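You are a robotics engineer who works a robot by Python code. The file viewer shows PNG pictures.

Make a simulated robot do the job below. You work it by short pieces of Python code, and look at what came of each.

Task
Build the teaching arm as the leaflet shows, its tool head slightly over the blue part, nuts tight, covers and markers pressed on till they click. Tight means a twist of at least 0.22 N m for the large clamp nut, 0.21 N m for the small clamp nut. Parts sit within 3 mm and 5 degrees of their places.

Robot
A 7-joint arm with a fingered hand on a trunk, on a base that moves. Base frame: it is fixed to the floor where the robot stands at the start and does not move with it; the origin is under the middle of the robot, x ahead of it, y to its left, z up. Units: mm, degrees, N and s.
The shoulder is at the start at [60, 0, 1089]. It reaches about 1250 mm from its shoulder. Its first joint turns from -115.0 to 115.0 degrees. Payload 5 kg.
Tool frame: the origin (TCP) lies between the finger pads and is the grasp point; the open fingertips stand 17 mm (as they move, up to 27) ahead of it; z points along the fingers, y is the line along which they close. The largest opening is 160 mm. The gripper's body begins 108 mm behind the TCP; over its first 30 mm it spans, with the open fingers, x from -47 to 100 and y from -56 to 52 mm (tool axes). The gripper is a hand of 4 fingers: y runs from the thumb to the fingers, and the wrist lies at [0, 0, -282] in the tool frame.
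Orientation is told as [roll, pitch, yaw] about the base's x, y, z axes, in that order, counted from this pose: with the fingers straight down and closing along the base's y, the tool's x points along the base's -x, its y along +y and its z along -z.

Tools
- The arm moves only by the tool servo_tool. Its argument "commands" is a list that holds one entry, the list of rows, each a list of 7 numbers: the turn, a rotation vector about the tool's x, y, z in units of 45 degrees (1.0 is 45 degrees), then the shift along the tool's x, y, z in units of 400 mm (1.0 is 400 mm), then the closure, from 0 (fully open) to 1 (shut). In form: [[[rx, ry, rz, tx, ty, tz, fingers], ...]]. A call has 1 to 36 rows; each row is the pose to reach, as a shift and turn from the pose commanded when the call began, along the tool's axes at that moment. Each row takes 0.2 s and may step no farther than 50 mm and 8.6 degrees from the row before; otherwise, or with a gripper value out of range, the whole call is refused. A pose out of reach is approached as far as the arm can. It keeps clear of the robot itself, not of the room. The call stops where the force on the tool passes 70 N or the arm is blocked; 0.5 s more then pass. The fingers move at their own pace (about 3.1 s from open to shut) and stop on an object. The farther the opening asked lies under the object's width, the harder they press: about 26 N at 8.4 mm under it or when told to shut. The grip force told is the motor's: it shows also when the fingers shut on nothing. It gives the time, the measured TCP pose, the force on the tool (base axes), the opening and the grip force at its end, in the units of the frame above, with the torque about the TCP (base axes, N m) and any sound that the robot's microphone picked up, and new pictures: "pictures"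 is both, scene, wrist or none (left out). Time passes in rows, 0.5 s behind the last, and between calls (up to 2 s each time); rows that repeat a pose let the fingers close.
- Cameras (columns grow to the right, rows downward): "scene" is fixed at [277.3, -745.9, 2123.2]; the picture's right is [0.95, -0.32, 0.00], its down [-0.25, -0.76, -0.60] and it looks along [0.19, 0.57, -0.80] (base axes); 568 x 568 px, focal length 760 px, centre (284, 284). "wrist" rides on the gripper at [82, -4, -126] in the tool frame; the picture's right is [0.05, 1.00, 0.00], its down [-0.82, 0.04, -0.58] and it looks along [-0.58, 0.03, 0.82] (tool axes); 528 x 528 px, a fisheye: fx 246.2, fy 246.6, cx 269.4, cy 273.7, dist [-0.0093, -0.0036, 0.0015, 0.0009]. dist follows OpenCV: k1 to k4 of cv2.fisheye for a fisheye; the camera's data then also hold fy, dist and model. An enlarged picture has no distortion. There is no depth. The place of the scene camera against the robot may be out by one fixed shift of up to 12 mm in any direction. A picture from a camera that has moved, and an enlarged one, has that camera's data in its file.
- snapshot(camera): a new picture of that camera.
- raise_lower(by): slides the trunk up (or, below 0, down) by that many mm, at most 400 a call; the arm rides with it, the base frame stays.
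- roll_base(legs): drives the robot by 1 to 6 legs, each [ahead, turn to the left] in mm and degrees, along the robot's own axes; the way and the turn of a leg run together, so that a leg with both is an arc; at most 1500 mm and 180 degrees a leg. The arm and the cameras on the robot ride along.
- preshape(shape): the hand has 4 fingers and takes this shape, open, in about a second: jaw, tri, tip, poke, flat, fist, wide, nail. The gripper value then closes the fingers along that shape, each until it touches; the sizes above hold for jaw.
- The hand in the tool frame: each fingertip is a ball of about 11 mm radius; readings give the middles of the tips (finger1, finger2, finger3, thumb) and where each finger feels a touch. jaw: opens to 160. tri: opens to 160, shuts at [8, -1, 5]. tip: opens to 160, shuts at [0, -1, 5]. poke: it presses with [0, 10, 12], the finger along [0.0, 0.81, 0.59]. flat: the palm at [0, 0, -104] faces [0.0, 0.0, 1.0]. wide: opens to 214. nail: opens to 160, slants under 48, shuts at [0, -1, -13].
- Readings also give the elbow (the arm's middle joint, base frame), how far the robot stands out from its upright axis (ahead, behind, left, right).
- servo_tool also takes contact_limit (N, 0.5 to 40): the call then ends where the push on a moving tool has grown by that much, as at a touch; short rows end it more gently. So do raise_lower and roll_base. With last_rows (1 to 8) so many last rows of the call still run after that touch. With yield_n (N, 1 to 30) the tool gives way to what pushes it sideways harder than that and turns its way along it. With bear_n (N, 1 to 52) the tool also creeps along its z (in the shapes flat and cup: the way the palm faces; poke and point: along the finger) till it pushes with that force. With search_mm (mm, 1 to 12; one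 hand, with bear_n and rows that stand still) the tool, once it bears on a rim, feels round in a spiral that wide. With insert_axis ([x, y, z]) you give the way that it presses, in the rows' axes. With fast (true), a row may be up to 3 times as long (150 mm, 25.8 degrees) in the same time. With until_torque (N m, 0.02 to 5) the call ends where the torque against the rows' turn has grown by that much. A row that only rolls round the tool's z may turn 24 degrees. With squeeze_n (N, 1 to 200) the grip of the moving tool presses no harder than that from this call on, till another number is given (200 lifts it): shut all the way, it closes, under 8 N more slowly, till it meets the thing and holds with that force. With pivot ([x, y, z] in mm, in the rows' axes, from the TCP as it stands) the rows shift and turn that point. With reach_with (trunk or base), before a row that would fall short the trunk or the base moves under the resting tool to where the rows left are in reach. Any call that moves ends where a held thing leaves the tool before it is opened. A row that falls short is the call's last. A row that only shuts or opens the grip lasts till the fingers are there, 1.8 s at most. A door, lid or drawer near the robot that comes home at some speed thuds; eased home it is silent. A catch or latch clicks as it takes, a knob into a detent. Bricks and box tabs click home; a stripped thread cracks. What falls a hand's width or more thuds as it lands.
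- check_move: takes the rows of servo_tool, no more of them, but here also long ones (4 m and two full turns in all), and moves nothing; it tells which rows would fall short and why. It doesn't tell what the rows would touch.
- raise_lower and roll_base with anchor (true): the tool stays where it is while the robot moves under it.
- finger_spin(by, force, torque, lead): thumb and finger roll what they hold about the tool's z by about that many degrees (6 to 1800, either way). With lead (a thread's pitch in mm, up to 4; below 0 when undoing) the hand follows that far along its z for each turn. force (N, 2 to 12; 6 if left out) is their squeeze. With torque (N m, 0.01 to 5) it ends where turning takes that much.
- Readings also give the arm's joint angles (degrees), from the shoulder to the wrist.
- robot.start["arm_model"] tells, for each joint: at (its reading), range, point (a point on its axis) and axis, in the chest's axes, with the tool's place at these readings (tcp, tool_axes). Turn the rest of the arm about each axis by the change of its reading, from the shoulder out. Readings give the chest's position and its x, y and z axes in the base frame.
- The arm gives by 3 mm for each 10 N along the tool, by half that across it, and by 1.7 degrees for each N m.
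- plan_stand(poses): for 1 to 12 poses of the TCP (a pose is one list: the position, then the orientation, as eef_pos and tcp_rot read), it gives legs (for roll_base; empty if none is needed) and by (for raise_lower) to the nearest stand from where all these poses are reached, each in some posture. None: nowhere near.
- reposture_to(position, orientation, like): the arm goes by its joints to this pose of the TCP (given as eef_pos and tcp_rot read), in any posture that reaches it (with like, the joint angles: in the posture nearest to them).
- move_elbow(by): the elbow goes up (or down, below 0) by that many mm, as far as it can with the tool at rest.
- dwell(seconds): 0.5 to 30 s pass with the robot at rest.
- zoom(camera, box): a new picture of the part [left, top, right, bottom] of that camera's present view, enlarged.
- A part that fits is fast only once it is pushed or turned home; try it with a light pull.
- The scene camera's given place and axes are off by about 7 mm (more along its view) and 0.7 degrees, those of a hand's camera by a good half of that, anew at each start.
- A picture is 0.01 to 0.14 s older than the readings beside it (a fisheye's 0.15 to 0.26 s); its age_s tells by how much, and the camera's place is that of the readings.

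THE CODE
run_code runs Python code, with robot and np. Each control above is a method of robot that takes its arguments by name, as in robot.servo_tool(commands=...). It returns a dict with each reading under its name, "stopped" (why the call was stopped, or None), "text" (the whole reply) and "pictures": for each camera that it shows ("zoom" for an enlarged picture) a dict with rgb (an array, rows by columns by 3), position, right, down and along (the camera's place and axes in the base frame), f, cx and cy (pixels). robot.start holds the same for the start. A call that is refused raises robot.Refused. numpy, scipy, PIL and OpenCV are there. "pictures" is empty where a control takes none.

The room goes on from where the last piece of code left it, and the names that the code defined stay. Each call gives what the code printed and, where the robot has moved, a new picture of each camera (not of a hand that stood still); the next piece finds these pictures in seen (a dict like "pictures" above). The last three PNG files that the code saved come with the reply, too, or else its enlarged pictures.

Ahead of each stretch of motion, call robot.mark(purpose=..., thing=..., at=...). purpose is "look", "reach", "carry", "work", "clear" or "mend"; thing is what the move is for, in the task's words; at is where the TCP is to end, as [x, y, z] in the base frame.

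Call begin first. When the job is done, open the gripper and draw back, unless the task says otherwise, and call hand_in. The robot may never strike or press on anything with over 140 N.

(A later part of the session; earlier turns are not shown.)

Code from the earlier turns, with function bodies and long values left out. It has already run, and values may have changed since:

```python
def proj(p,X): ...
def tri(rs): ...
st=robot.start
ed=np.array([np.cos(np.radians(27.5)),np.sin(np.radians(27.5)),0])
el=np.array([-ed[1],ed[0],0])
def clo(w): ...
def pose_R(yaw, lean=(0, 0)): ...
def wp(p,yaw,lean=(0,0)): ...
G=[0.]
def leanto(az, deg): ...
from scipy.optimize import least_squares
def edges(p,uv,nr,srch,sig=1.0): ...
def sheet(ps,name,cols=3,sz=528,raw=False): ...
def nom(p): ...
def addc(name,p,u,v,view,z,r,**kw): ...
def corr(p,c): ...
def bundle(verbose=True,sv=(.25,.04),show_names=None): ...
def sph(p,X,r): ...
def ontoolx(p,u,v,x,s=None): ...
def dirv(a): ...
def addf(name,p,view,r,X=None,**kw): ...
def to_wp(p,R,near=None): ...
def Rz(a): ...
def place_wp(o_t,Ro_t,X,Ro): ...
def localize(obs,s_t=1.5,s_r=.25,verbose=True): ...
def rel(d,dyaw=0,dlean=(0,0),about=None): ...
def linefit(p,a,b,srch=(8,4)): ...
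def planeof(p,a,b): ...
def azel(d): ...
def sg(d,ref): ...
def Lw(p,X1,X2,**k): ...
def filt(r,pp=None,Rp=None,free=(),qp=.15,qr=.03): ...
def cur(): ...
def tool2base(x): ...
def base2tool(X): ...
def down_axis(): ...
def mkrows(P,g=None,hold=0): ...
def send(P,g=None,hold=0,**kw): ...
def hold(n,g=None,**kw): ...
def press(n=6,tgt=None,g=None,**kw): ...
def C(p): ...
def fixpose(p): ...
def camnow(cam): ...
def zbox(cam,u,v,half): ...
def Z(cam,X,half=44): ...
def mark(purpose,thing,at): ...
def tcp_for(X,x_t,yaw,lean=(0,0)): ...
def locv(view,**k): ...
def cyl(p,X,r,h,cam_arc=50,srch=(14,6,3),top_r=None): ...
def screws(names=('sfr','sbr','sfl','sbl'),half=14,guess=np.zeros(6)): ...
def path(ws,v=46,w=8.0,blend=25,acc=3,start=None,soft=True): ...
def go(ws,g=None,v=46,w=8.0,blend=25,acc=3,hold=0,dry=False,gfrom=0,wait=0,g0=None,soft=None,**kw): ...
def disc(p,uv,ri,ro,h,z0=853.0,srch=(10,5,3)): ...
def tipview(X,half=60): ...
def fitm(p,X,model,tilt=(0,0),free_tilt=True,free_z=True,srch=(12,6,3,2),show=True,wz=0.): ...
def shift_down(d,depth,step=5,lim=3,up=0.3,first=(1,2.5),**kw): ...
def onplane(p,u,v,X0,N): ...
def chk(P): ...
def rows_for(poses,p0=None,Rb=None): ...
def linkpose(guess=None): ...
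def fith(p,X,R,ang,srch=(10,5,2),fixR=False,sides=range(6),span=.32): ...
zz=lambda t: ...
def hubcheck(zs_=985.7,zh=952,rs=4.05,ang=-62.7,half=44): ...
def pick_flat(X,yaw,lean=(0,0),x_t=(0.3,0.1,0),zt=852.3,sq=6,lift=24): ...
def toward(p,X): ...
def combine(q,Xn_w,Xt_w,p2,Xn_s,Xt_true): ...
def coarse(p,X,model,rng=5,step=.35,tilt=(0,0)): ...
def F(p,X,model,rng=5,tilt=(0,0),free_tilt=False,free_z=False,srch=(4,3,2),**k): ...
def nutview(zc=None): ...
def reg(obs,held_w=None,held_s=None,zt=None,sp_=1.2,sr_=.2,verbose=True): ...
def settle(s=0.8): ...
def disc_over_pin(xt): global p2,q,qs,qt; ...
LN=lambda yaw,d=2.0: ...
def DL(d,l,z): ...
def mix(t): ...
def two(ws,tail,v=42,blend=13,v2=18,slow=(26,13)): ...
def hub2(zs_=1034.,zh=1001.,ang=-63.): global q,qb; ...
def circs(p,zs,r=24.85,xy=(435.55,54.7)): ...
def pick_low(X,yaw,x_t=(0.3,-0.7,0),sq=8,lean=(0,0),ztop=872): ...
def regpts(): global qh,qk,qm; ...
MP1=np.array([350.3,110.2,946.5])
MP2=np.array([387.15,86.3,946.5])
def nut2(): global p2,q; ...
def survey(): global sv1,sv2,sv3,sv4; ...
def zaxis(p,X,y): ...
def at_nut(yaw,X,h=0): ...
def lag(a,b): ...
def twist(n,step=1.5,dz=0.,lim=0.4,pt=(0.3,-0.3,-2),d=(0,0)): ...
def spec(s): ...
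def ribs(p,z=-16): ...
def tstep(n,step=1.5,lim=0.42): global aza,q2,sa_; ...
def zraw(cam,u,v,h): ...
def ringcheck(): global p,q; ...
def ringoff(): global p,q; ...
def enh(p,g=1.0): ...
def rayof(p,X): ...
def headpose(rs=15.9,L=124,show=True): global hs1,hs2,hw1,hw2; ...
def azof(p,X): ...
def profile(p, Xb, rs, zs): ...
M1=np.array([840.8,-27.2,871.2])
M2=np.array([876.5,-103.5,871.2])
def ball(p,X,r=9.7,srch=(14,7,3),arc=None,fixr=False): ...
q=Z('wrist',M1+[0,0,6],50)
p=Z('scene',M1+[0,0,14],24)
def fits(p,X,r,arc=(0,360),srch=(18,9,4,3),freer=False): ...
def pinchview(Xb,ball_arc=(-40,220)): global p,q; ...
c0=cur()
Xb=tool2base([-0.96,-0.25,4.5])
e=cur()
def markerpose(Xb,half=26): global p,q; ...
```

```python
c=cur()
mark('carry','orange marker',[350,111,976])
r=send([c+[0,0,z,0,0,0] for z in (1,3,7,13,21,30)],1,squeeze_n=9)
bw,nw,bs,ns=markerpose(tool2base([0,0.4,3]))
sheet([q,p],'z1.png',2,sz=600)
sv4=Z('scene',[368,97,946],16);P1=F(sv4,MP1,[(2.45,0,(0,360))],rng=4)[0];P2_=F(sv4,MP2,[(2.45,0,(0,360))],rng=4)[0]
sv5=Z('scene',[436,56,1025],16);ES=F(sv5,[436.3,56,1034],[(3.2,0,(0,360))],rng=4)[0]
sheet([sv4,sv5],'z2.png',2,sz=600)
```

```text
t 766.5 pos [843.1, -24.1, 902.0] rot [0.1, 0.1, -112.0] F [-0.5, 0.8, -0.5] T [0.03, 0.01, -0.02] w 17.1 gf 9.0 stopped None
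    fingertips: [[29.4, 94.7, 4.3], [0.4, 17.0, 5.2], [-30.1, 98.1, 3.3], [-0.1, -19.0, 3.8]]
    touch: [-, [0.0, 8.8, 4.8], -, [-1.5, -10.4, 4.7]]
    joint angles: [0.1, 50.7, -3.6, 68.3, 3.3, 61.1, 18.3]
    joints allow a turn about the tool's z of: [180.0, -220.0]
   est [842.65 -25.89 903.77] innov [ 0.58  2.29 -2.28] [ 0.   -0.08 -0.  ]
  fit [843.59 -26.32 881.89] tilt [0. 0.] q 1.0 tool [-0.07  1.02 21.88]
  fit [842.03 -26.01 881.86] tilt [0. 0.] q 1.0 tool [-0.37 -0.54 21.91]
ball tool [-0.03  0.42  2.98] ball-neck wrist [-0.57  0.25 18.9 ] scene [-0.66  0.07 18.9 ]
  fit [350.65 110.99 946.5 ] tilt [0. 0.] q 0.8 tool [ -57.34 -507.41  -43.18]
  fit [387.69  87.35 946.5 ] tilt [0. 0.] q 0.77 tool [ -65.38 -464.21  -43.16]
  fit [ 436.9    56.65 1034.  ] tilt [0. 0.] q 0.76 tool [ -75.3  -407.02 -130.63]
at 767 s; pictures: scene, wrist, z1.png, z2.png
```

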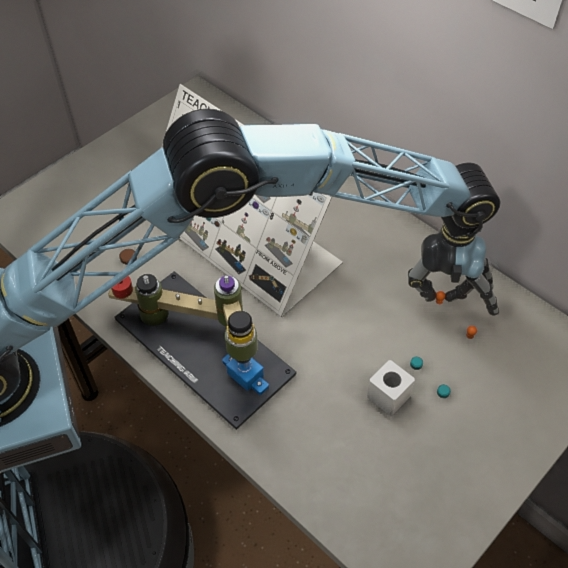

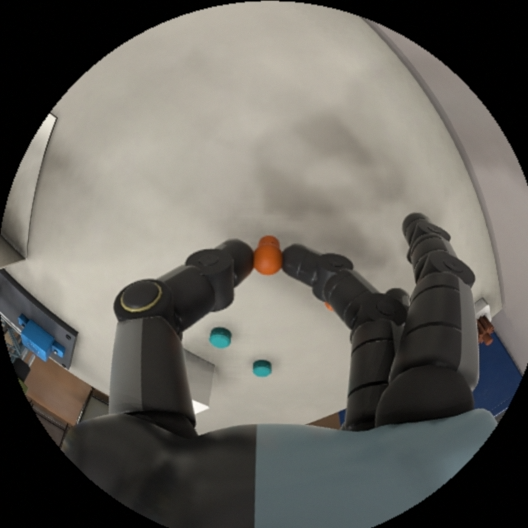

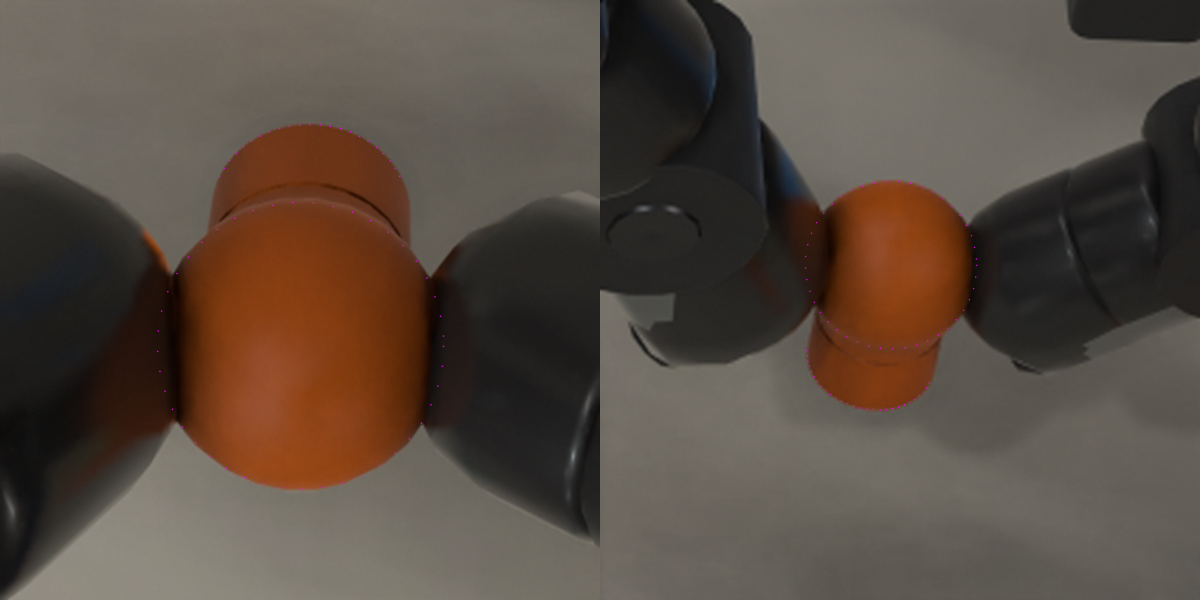

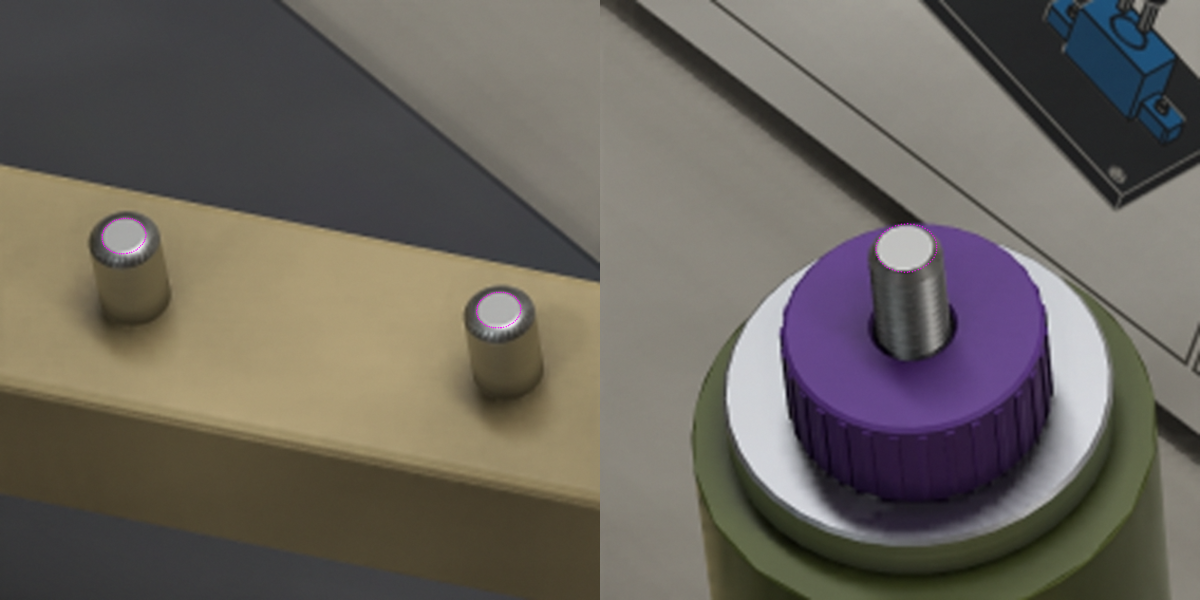

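```python
def seg(a,b,r,n=6): return [[*(np.array(a)+(np.array(b)-np.array(a))*t),r] for t in np.linspace(0,1,n)]
def handpts(w=20,held=None):
    H=[]
    for x in (-30,30):
        H+=seg([x,95,5],[x,85,-45],13)+seg([x,85,-45],[x,42,-110],14)+seg([x,124,-13],[x,85,-60],13)
    y=w/2+11
    H+=seg([0,y,6],[0,y+42,-30],13)+seg([0,y+42,-30],[0,42,-110],14)
    H+=seg([0,-y,5],[0,-y-22,-25],14)+seg([0,-y-22,-25],[0,-y-48,-55],16)+seg([0,-y-48,-55],[0,-42,-115],16)
    for x in (-35,0,35):
        for y_ in (-44,0,42): H+=seg([x,y_,-120],[x,y_,-280],14,4)
    H+=seg([60,0,-130],[100,0,-135],24,3)+seg([100,0,-135],[100,0,-170],24,2)
    if held is not None: H+=[list(held)]
    return np.array(H,float)
OB={'head':(430,-48.4,28,900,1050),'elbow':(436.9,56.6,26,900,1008),'estud':(436.9,56.6,15,1000,1041),'main':(301.8,141.8,27,852,992),'cw':(255,171,21,920,972),'stand':(672,-173,40,852,916)}
def clear(P,w=20,held=None,skip=()):
    H=handpts(w,held);Q=np.vstack([cur(),P]);s=np.linspace(0,len(Q)-1,4*len(Q));Q=np.stack([np.interp(s,np.arange(len(Q)),Q[:,k]) for k in range(6)],1);out={}
    for i,qq in enumerate(Q):
        X=qq[:3]+H[:,:3]@pose_R(qq[3],qq[4:]).T;D={}
        for n,(x,y,r,z0,z1) in OB.items():
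            D[n]=np.hypot(np.maximum(np.hypot(X[:,0]-x,X[:,1]-y)-r,0),np.maximum(np.maximum(X[:,2]-z1,z0-X[:,2]),0))
        d,l=X[:,:2]@ed[:2],X[:,:2]@el[:2];u=np.array([165,244.])/np.hypot(165,244);t=np.clip((d-505)*u[0]+(X[:,2]-852)*u[1],0,np.hypot(165,244))
        D['leaflet']=np.hypot(np.hypot(d-505-t*u[0],X[:,2]-852-t*u[1]),np.maximum(np.maximum(-186-l,l-222),0))
        for n,v in D.items():
            m=(v-H[:,3]).min()
            if n not in skip and m<out.get(n,(1e9,))[0]: out[n]=(round(m),round(s[i],1))
    print('clearance (mm,row):',out)
P1=np.array([350.65,111.0,946.5]);P2p=np.array([387.7,87.35,946.5])
e=tcp_for(P1+[0,0,6+1.5],(-0.07,1.02,21.9),-52,leanto(38,1.9));print(e)
ws=[wp([800,-40,960],-110),wp([560,-50,1088],-92,leanto(0,1)),wp([400,48,1092],-62,leanto(28,1.7)),e+[0,-2,84,0,0,0],e]
P=go(ws,dry=True,v=40,acc=5,blend=18);clear(P,20,(0,0,14,11))
```

```text
[350.4 110.9 975.9 -52.   -1.2   1.5]
23 every row is in reach
clearance (mm,row): {'head': (29, np.float64(13.1)), 'elbow': (44, np.float64(23.0)), 'estud': (26, np.float64(15.5)), 'main': (13, np.float64(20.1)), 'cw': (72, np.float64(20.8)), 'stand': (111, np.float64(5.8)), 'leaflet': (74, np.float64(21.8))}
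at 767 s; pictures: scene, wrist
```

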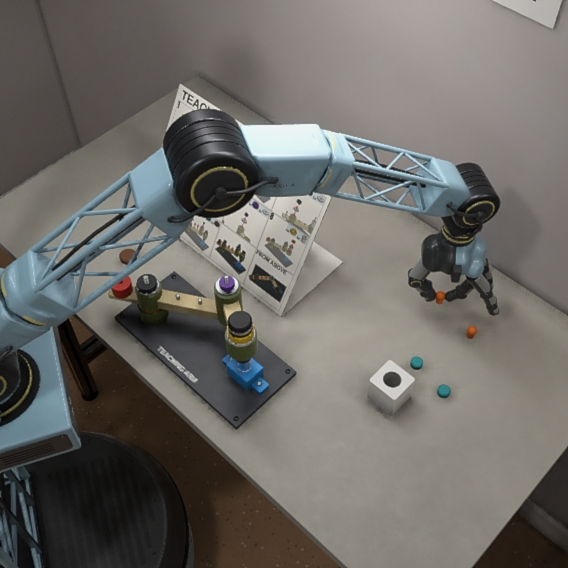

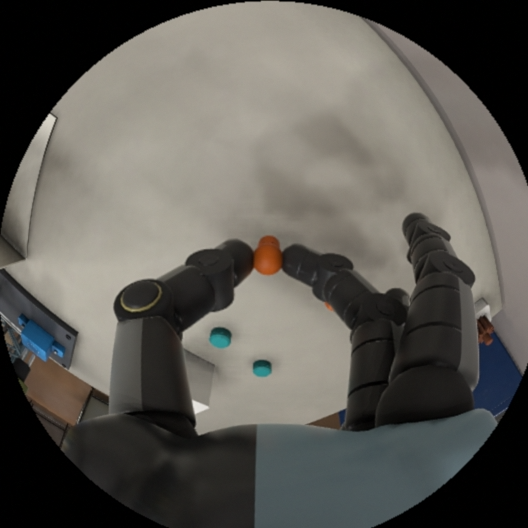

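```python
mark('carry','orange marker',e)
r=go(ws,g=1,v=40,acc=5,blend=18)
settle(.9)
bw,nw,bs,ns=markerpose(tool2base([0,0.4,3]))
q2=Z('wrist',P1,30);p2=Z('scene',P1+[0,0,6],14)
sheet([q,p,q2,p2],'z1.png',2,sz=600)
```

```text
t 771.6 pos [350.5, 111.2, 978.2] rot [-2.1, 0.0, -52.1] F [-0.1, 0.1, -0.5] T [0.01, 0.01, 0.0] w 17.2 gf 9.3 stopped None
    fingertips: [[29.4, 94.7, 4.3], [0.4, 17.0, 5.2], [-30.1, 98.1, 3.3], [-0.1, -19.0, 3.8]]
    touch: [-, [-0.6, 8.5, 4.2], -, [-0.2, -9.8, 3.7]]
    joint angles: [-6.2, 0.4, 11.8, 140.3, -1.1, 41.4, -18.9]
    joints allow a turn about the tool's z of: [190.0, -150.0]
   est [350.45 111.07 977.26] innov [0.12 0.33 2.28] [-0.12  0.16 -0.1 ]
   est [350.47 111.16 977.59] innov [0.05 0.23 0.84] [-0.08  0.1  -0.06]
  fit [351.04 111.51 955.75] tilt [0. 0.] q 1.0 tool [-0.07  1.43 21.8 ]
  fit [349.65 110.51 954.96] tilt [0. 0.] q 0.69 tool [-0.01 -0.25 22.65]
ball tool [-0.13  0.58  2.91] ball-neck wrist [-0.11 -0.16 18.9 ] scene [-0.05 -0.15 18.9 ]
at 773 s; pictures: scene, wrist, z1.png
```

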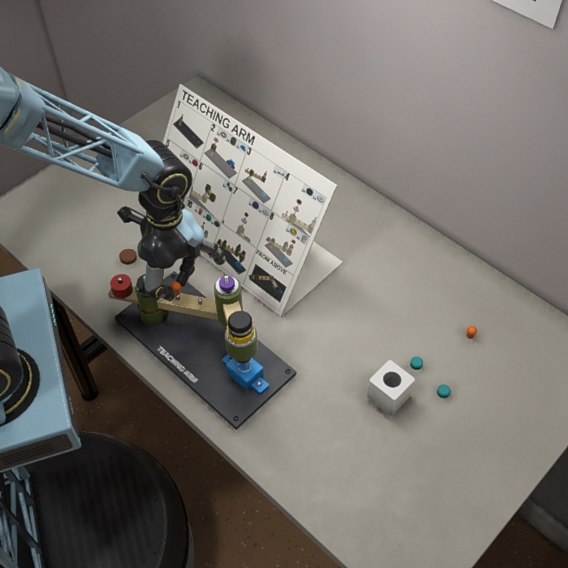

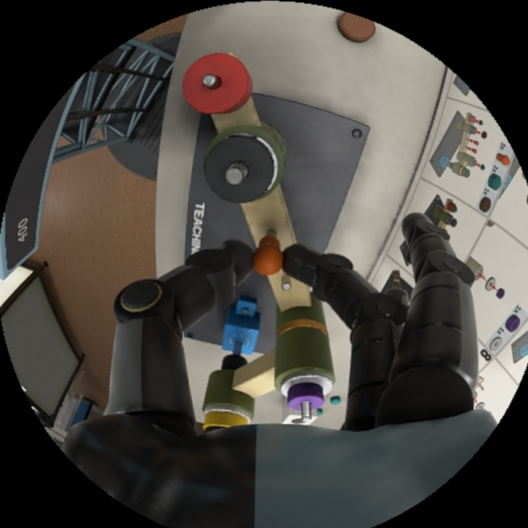

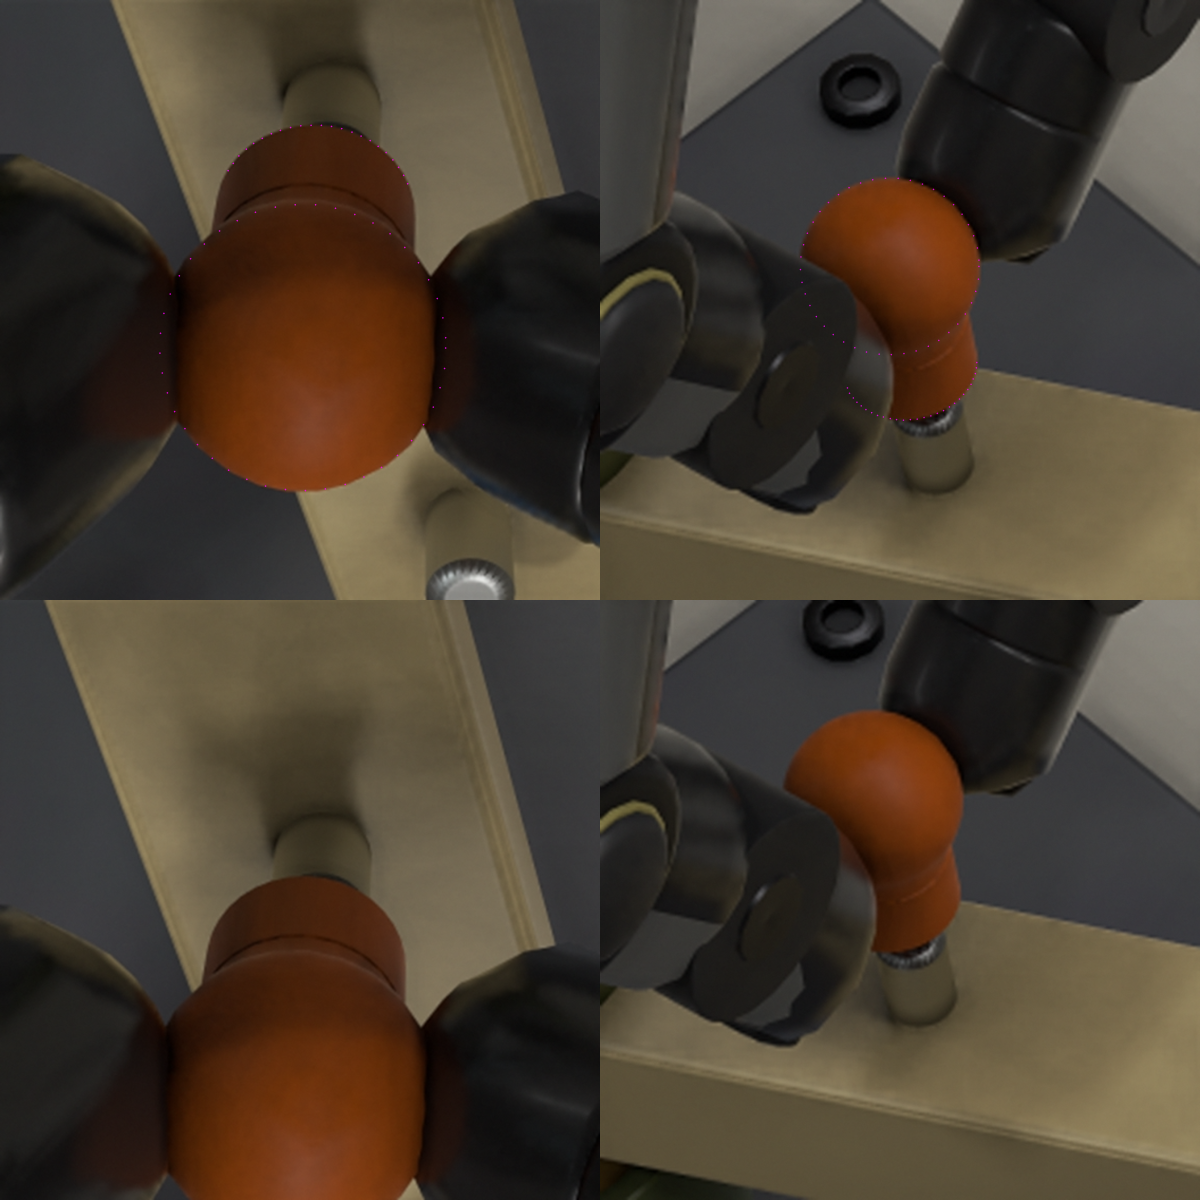

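```python
STUD=np.array([301.8,141.75,985.7])
for z in (932.5,933.5,934.5,935.5):
    F(dict(p2,_ov=[]),[P1[0],P1[1],z],[(3.95,0,(-80,80))],rng=2)
def marker_reg(Pn,Po,zb):
    qa=Z('wrist',STUD,22);A=F(qa,STUD,[(3.95,0,(0,360))],rng=4)[0]
    qb=Z('wrist',Po,16);B=F(qb,Po,[(2.45,0,(0,360))],rng=4)[0]
    Pb=np.array([Pn[0],Pn[1],zb]);qc=Z('wrist',Pb,16);Cc=F(qc,Pb,[(3.95,0,(-75,75))],rng=3)[0]
    sheet([qa,qb,qc],'z2.png',3,sz=500)
    return [(qa,A,STUD,.35),(qb,B,Po,.3),(qc,Cc,Pb,.25)]
obs=marker_reg(P1,P2p,934.3)
x=reg(obs,(q,nw),(p,ns),zt=2,sp_=2)
x=reg(obs,(q,bw),(p,bs),zt=2,sp_=2)
```

```text
fit [350.74 112.62 932.5 ] tilt [0. 0.] q 0.95 tool [ 0.99  2.7  45.02]
  fit [350.67 111.89 933.5 ] tilt [0. 0.] q 0.95 tool [ 0.46  2.16 44.04]
  fit [350.61 111.16 934.5 ] tilt [0. 0.] q 0.95 tool [-0.08  1.62 43.06]
  fit [350.58 110.44 935.5 ] tilt [0. 0.] q 0.93 tool [-0.64  1.12 42.07]
  fit [303.02 142.67 985.7 ] tilt [0. 0.] q 0.98 tool [ 54.03 -18.31  -7.48]
  fit [390.09  86.96 946.5 ] tilt [0. 0.] q 0.95 tool [-43.44  17.45  30.49]
  fit [352.82 110.68 934.3 ] tilt [0. 0.] q 0.88 tool [-1.82  3.08 43.2 ]
  pose corr [-1.29 -0.79 -1.83  0.15  0.1   0.09] held [349.6  110.95 954.31] +- [0.15 0.16 0.27] chi2 6.8
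  res [1.4 0.2 1.4 0.2 0.5]
  pose corr [-1.29 -0.74 -1.72  0.14  0.14  0.09] held [349.54 110.77 973.25] +- [0.16 0.18 0.28] chi2 7.1
  res [1.4 0.2 1.4 0.3 0.6]
at 773 s; pictures: z2.png
```

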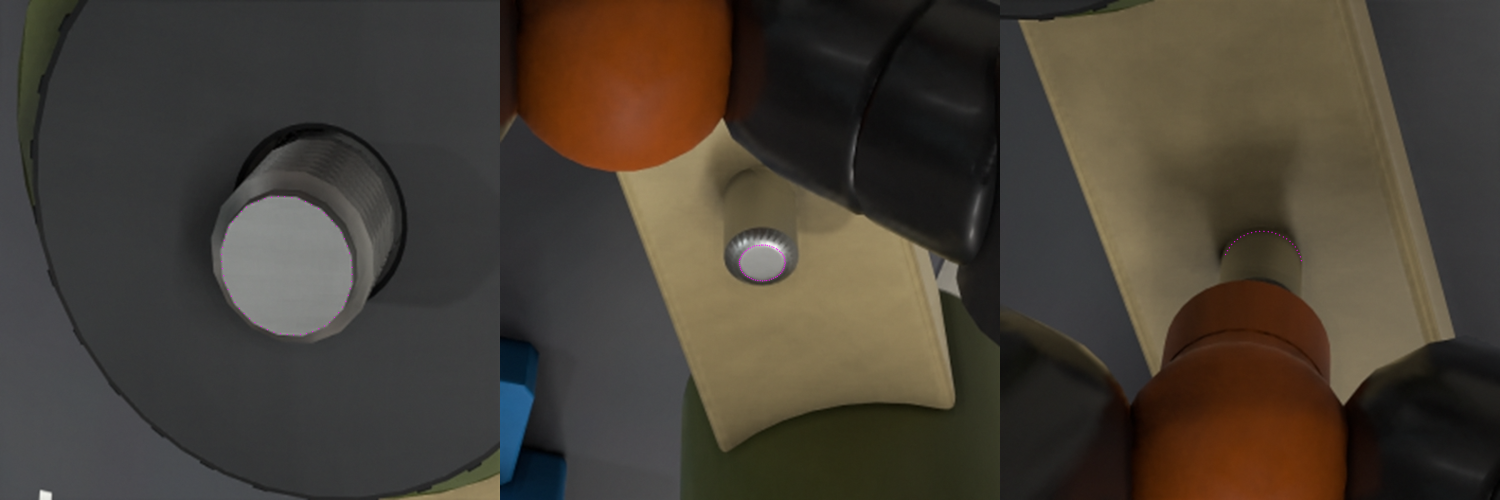

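```python
c0=cur();Z0=c0[2]
r=shift_down([1.05,0.1],21,step=2,lim=3,first=(1,3,5.5))
print('down',c0[2]-cur()[2])
def mview(Pn):
    global p,q
    p=Z('scene',Pn+[0,0,4],12);q=Z('wrist',Pn,30)
    bs=fits(p,tool2base([0,-1,3.5]),9.75,(-150,20),srch=(30,15,8,4,3))[0]
    o,d=rayof(p,bs);t=((Pn-o)[:2]@d[:2])/(d[:2]@d[:2]);B=o+t*d
    bw=fits(q,tool2base([0,.5,3]),9.75,(35,145,215,250,290,325),srch=(24,12,6,3))[0]
    with np.printoptions(precision=2): print('ball if over the pin',B,'neck end',B[2]-18.9,'ball in hand',base2tool(bw))
    sheet([q,p],'z1.png',2,sz=600)
mview(P1)
```

```text
t 775.7 pos [350.1, 109.8, 959.4] rot [-2.1, 0.0, -52.1] F [1.1, -0.2, 0.0] T [0.0, 0.01, 0.01] w 14.1 gf 8.8 stopped stopped in row 13: the force on the tool changed by as much as was asked; the commanded pose now lies on the row's line, as far along as the tool got
    fingertips: [[29.4, 94.7, 4.3], [0.4, 16.4, 5.9], [-30.4, 94.8, 3.7], [1.4, -17.2, 2.8]]
    touch: [-, [-0.6, 9.7, 4.3], -, [-0.4, -8.1, 3.7]]
    joint angles: [-6.3, 2.3, 11.8, 141.1, -1.8, 38.6, -18.2]
    joints allow a turn about the tool's z of: [190.0, -150.0]
    heard: snap
    stopped in row 13: the force on the tool changed by as much as was asked; the commanded pose now lies on the row's line, as far along as the tool got
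   est [351.1  110.82 959.4 ] innov [-1.42 -1.46  0.  ] [-0.06  0.07 -0.05]
down 18.18568893037002
ball if over the pin [350.61 111.   956.13] neck end 937.2256679073097 ball in hand [-0.32  1.5   2.78]
at 776 s; pictures: scene, wrist, z1.png
```

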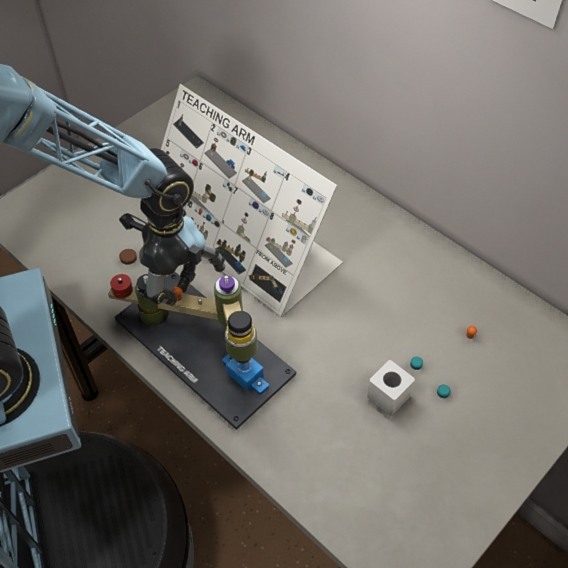

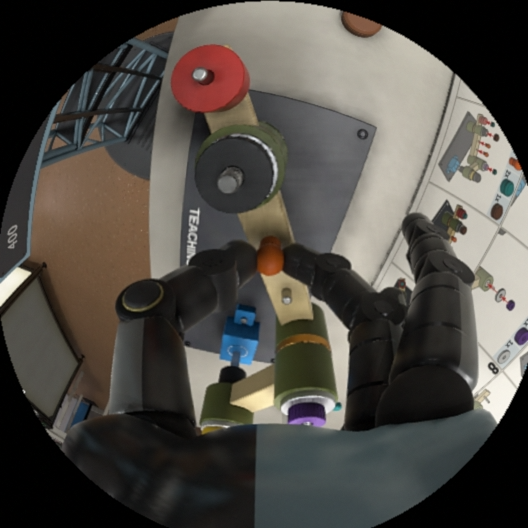

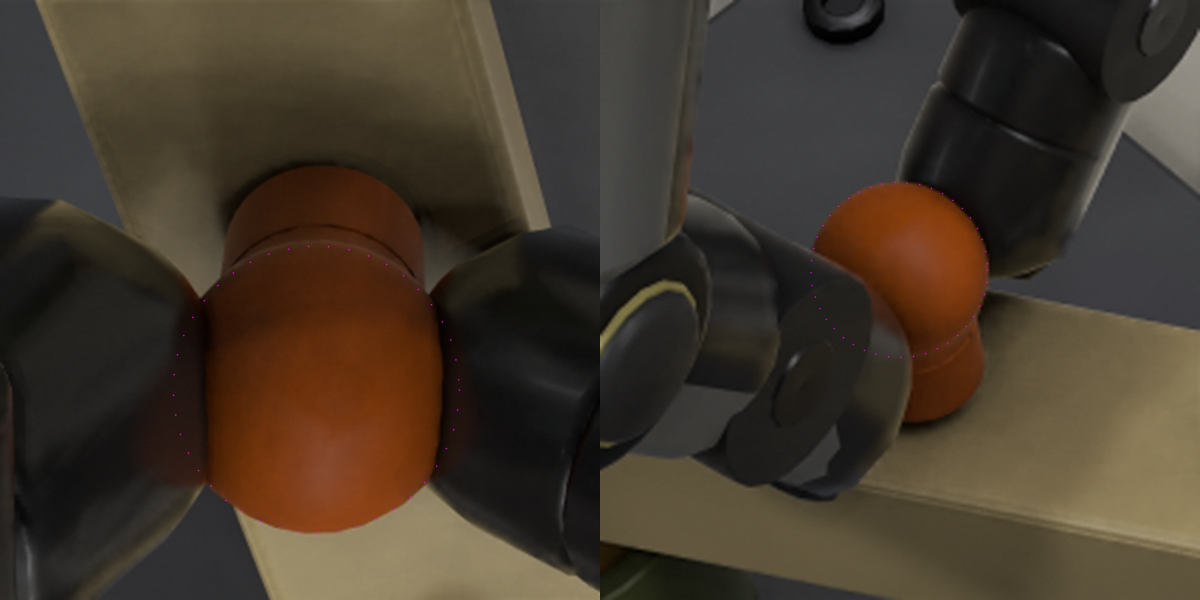

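```python
def pull(thing,lim=3):
    c0=cur();mark('work',thing,c0+[0,0,2,0,0,0])
    r=send([c0+[0,0,z,0,0,0] for z in (.6,1.2,1.8,2.4,3.0,3.6)],contact_limit=lim);return r
r=pull('orange marker')
mview(P1)
```

```text
t 776.7 pos [350.0, 109.6, 959.7] rot [-2.1, 0.0, -52.1] F [-0.4, 1.2, -0.4] T [-0.01, 0.03, -0.01] w 13.3 gf 8.8 stopped stopped in row 3: the force on the tool changed by as much as was asked; the commanded pose now lies on the row's line, as far along as the tool got
    fingertips: [[29.4, 94.7, 4.3], [0.4, 16.4, 5.9], [-30.4, 94.8, 3.7], [1.4, -17.2, 2.8]]
    touch: [-, [0.3, 10.0, 4.8], -, [-0.4, -8.7, 3.8]]
    joint angles: [-6.3, 2.3, 11.8, 141.1, -1.8, 38.7, -18.2]
    joints allow a turn about the tool's z of: [190.0, -150.0]
    stopped in row 3: the force on the tool changed by as much as was asked; the commanded pose now lies on the row's line, as far along as the tool got
   est [350.82 110.52 959.7 ] innov [-1.1  -1.22 -0.  ] [-0.04  0.06 -0.04]
ball if over the pin [350.6  111.   956.09] neck end 937.1895771890858 ball in hand [-0.07  1.64  2.93]
at 777 s; pictures: scene, wrist, z1.png
```

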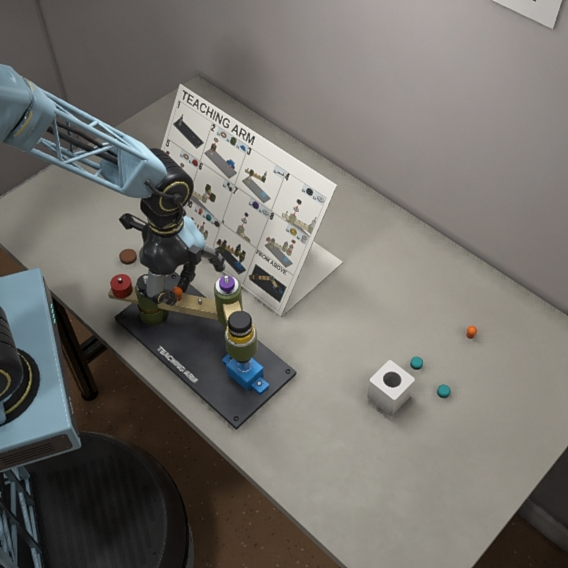

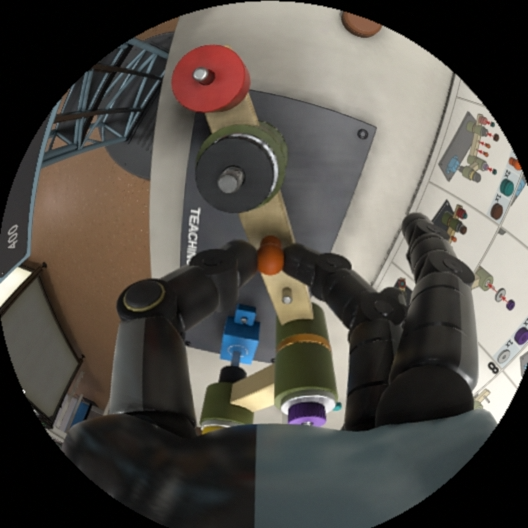

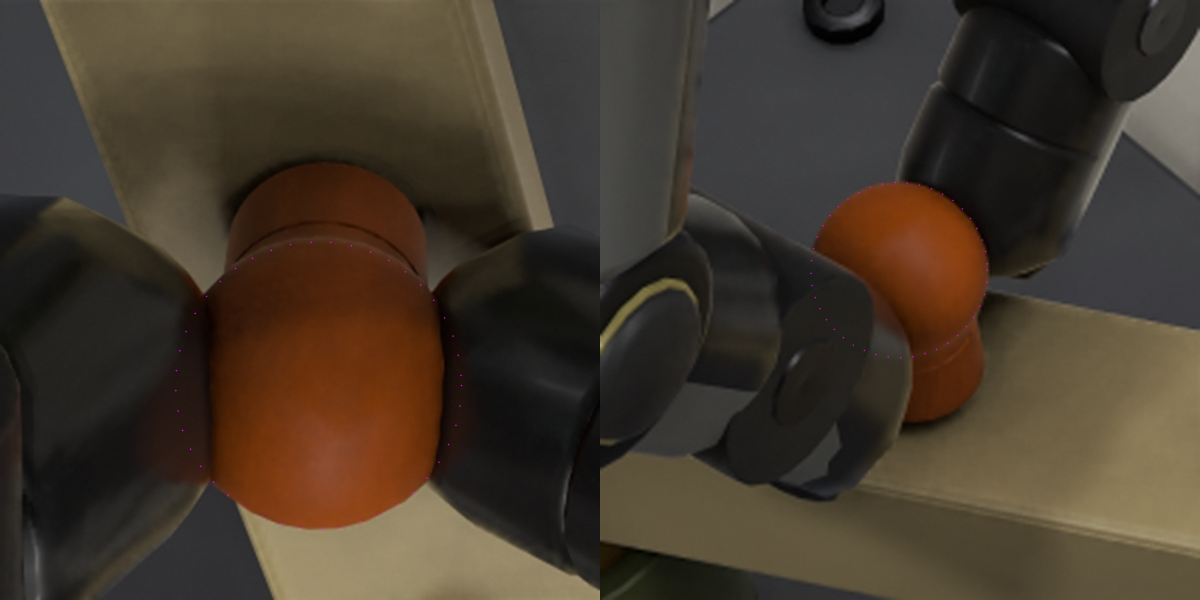

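```python
c0=cur()
mark('clear','orange marker',c0+[0,0,100,0,0,0])
r=hold(1,clo(34))
e=tcp_for(M2+[2.0,-0.2,0.3],(-0.3,0.5,3.1+24),-112)
ws=[c0+[0,-2,100,0,0,0],wp([400,48,1088],-62),wp([570,-62,1084],-92),wp([790,-96,985],-108),e+[-8,0,30,0,0,0],e]
P=go(ws,dry=True,blend=18);clear(P,36)
mark('reach','second orange marker',e-[0,0,24,0,0,0])
r=go(ws,g=clo(36),blend=18)
settle(.6)
o=pinchview(M2)
s1=Z('scene',P1+[0,0,4],14);b=fits(s1,[350.6,111,956],9.75,(-220,40))[0];n_=F(s1,[350.6,111,937.2],[(7.4,0,(-80,80))],rng=3)[0];print(b)
s2=Z('scene',P2p,12);print(F(s2,P2p,[(2.45,0,(0,360))],rng=4)[0])
sheet([s1,s2],'z2.png',2)
```

```text
t 778.5 pos [349.9, 109.5, 959.8] rot [-2.1, 0.0, -52.1] F [0.1, -0.6, 0.9] T [0.02, 0.02, 0.0] w 34.4 gf 0.1 stopped None
    mean force: [-0.14, 0.23, 0.24]
    fingertips: [[31.3, 125.3, -14.6], [-0.6, 27.6, 5.7], [-29.9, 124.1, -13.8], [-0.2, -29.0, 3.9]]
    joint angles: [-6.3, 2.3, 11.8, 141.2, -1.8, 38.7, -18.3]
    joints allow a turn about the tool's z of: [190.0, -150.0]
22 every row is in reach
clearance (mm,row): {'head': (21, np.float64(7.3)), 'elbow': (39, np.float64(0.0)), 'estud': (23, np.float64(4.6)), 'main': (15, np.float64(1.0)), 'cw': (71, np.float64(0.0)), 'stand': (89, np.float64(14.7)), 'leaflet': (65, np.float64(0.0))}
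t 783.3 pos [879.3, -102.1, 896.8] rot [-0.1, 0.2, -111.7] F [0.2, -0.4, -0.7] T [-0.03, 0.01, -0.03] w 34.6 gf 0.1 stopped None
    fingertips: [[30.2, 123.9, -14.6], [0.1, 29.6, 5.9], [-29.9, 123.9, -15.3], [0.6, -31.2, 5.4]]
    joint angles: [4.8, 56.9, -4.8, 56.9, 4.5, 66.4, 12.7]
    joints allow a turn about the tool's z of: [180.0, -210.0]
   est [ 878.89 -102.5   897.3 ] innov [ 1.15  1.13 -1.8 ] [0.22 0.02 0.3 ]
   est [ 879.06 -102.3   897.09] innov [ 0.41  0.5  -0.5 ] [0.14 0.01 0.18]
ball wrist [-0.56 -0.85 25.43] 9.75 1.01 scene [-2.21 -1.93 25.95] 9.75 1.0 tri [-1.41 -1.21 27.22] [0.4, 0.4]
f2 wrist [-1.02 30.28  5.11] 11.0 0.71 scene [ 0.04 29.57  6.1 ] 11.0 0.86 tri [-0.75 29.71  4.83] [0.5, 0.5]
th wrist [ -1.77 -29.32   4.72] 11.5 0.91 scene [ -0.06 -29.43   5.31] 11.5 0.88 tri [ -1.13 -29.46   3.89] [0.3, 0.3]
  fit [350.51 111.1  937.2 ] tilt [0. 0.] q 1.0 tool [   1.64 -570.04  -39.54]
[350.6 111.1 956.1]
  fit [387.62  87.36 946.5 ] tilt [0. 0.] q 0.8 tool [  -6.58 -526.77  -48.9 ]
[387.6  87.4 946.5]
at 784 s; pictures: scene, wrist, z1.png, z2.png
```

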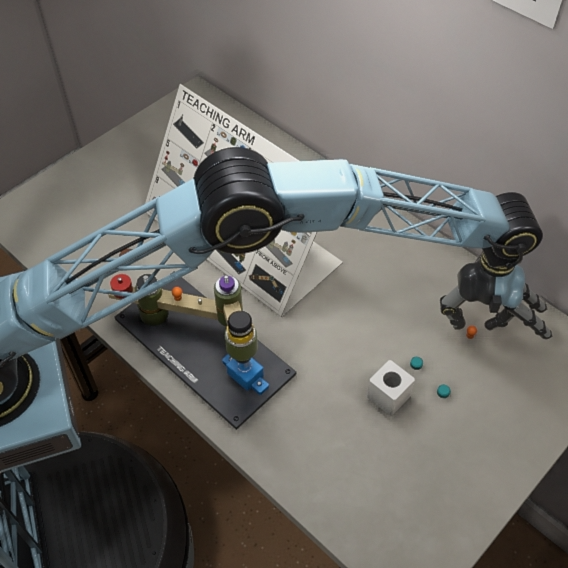

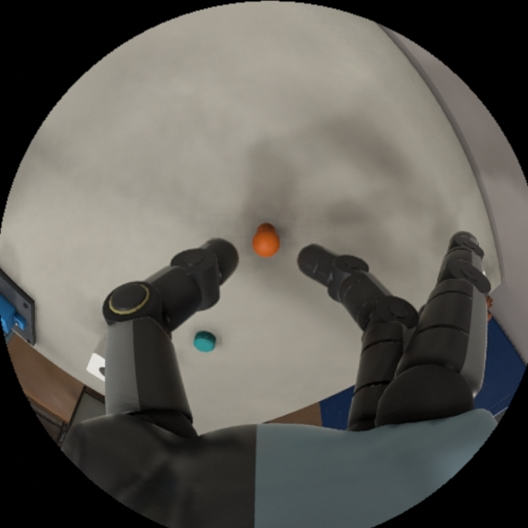

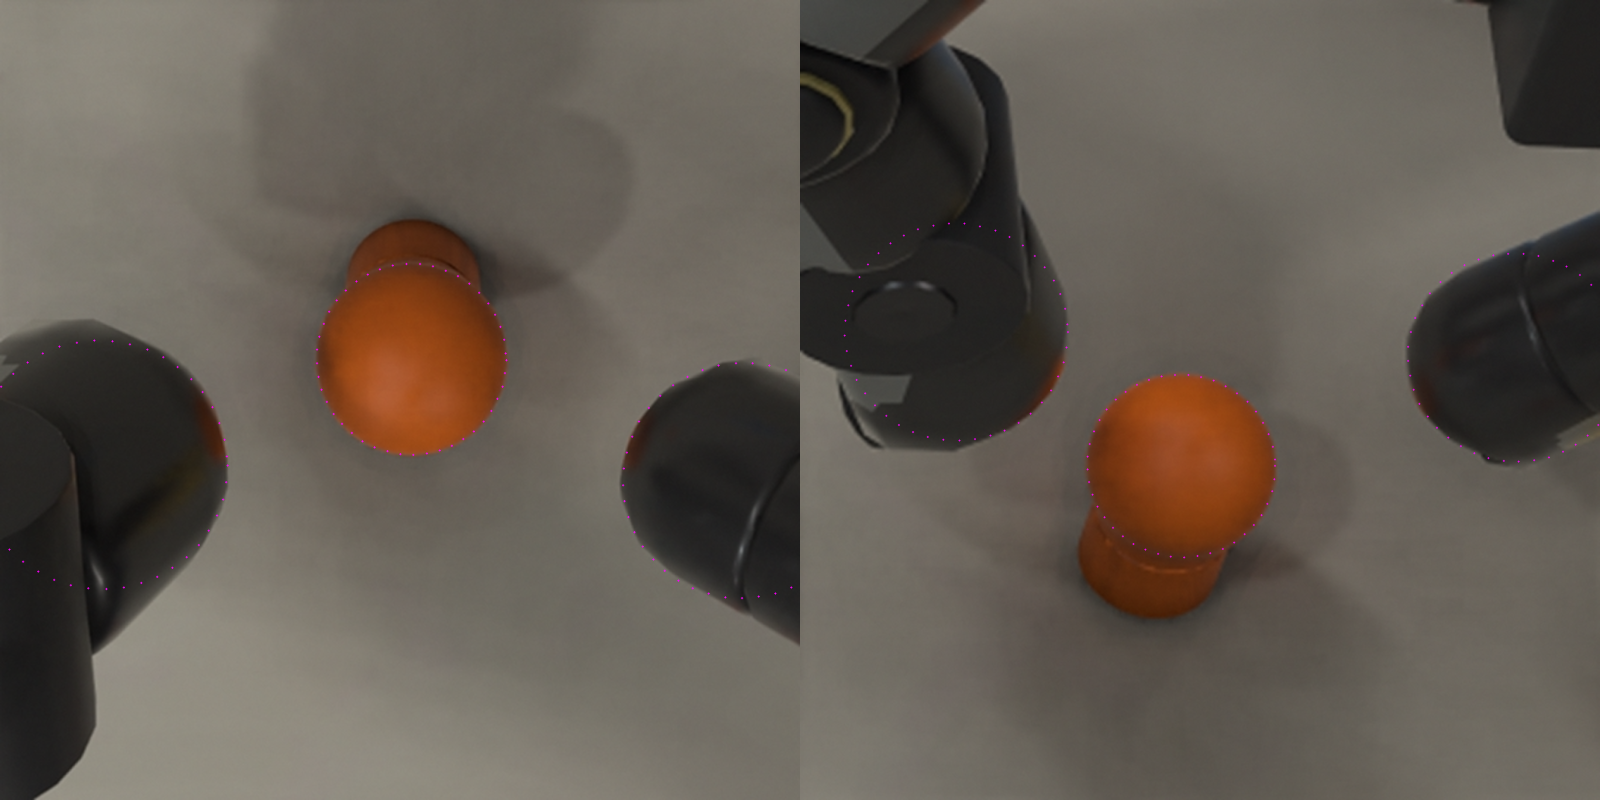

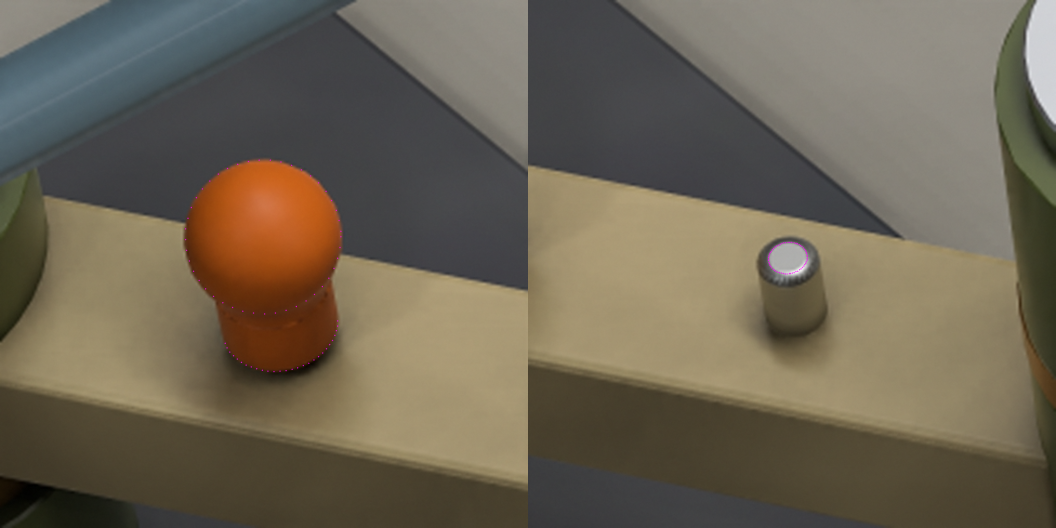

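```python
c0=cur();e=c0.copy();e[:3]=tool2base([-0.65,-0.95,23.1])
r=go([e],g=clo(28),v=6,acc=1,contact_limit=2.5)
o=pinchview(tool2base([-0.96,-0.25,4.5]))
T3={k:base2tool(tri([rayof(q,v[0]),rayof(p,v[1])])[0]) for k,v in o.items()}
d=T3['ball']-(T3['f2']+T3['th'])/2-[0,0.25-0.6,0.3];print('residual',d)
if np.abs(d).max()<1.3 and not r['stopped']:
    e=cur();e[:3]=tool2base(d*.8)
    r=send([e,e,e],[G[0],1,1],squeeze_n=7.5)
    c=cur();mark('carry','second orange marker',[387,87,976])
    r=send([c+[0,0,z,0,0,0] for z in (1,3,7,13,21,30)],1,squeeze_n=9)
    bw,nw,bs,ns=markerpose(tool2base([0,0.4,3]))
    sheet([q,p],'z2.png',2,sz=600)
```

```text
t 785.4 pos [878.1, -102.0, 876.1] rot [-0.1, 0.2, -111.7] F [-0.4, 0.0, -0.7] T [-0.01, -0.02, 0.0] w 27.7 gf 0.0 stopped None
    fingertips: [[29.7, 122.0, -11.7], [0.1, 25.0, 5.6], [-29.9, 123.7, -13.7], [-0.4, -27.5, 3.8]]
    joint angles: [4.8, 57.8, -4.7, 58.0, 4.5, 64.4, 12.7]
    joints allow a turn about the tool's z of: [180.0, -210.0]
   est [ 877.98 -102.34  874.66] innov [0.17 0.5  2.11] [0.1  0.01 0.13]
ball wrist [-0.69  0.78  3.33] 9.75 1.01 scene [-0.98 -0.67  4.62] 9.76 1.0 tri [-1.17  0.05  4.43] [0.8, 0.8]
f2 wrist [-0.95 26.31  4.75] 11.0 0.79 scene [ 0.83 25.08  5.27] 11.0 0.9 tri [-0.15 25.36  3.68] [0.7, 0.7]
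th wrist [ -0.98 -25.02   3.67] 11.5 0.91 scene [  0.11 -26.16   3.71] 11.5 0.94 tri [ -0.45 -25.61   3.18] [0.7, 0.7]
residual [-0.9  0.5  0.7]
t 787.4 pos [878.9, -103.3, 875.2] rot [-0.1, 0.2, -111.7] F [0.2, -1.0, -0.2] T [0.01, 0.01, 0.0] w 15.8 gf 7.3 stopped None
    mean force: [0.15, 0.0, -0.05]
    fingertips: [[30.4, 103.7, 0.0], [-0.2, 18.8, 6.3], [-30.1, 103.9, -0.3], [-0.1, -19.6, 4.7]]
    touch: [-, [0.3, 11.4, 4.0], -, [-0.8, -8.9, 3.0]]
    joint angles: [4.8, 57.9, -4.7, 58.0, 4.5, 64.3, 12.6]
    joints allow a turn about the tool's z of: [180.0, -210.0]
   est [ 878.31 -103.19  874.39] innov [ 0.79 -0.15  1.1 ] [0.07 0.01 0.1 ]
t 789.0 pos [879.3, -101.5, 906.2] rot [-0.1, 0.2, -111.7] F [-0.2, -0.6, -0.2] T [0.0, -0.02, 0.02] w 15.8 gf 9.3 stopped None
    fingertips: [[30.4, 94.1, 3.9], [0.5, 17.3, 6.1], [-30.0, 97.9, 3.9], [-0.1, -19.6, 4.7]]
    touch: [-, [0.6, 10.9, 3.9], -, [-0.2, -8.9, 3.5]]
    joint angles: [4.8, 56.4, -4.8, 57.0, 4.4, 66.8, 12.8]
    joints allow a turn about the tool's z of: [180.0, -210.0]
   est [ 878.54 -102.8   904.81] innov [0.99 1.69 1.81] [0.06 0.   0.08]
  fit [ 879.89 -103.75  883.23] tilt [0. 0.] q 1.0 tool [-0.44  1.64 21.57]
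  fit [ 878.58 -103.31  883.2 ] tilt [0. 0.] q 1.0 tool [-0.51  0.25 21.6 ]
ball tool [-0.48  1.72  2.67] ball-neck wrist [ 0.07 -0.13 18.9 ] scene [-0.05 -0.13 18.9 ]
at 789 s; pictures: scene, wrist, z1.png, z2.png
```

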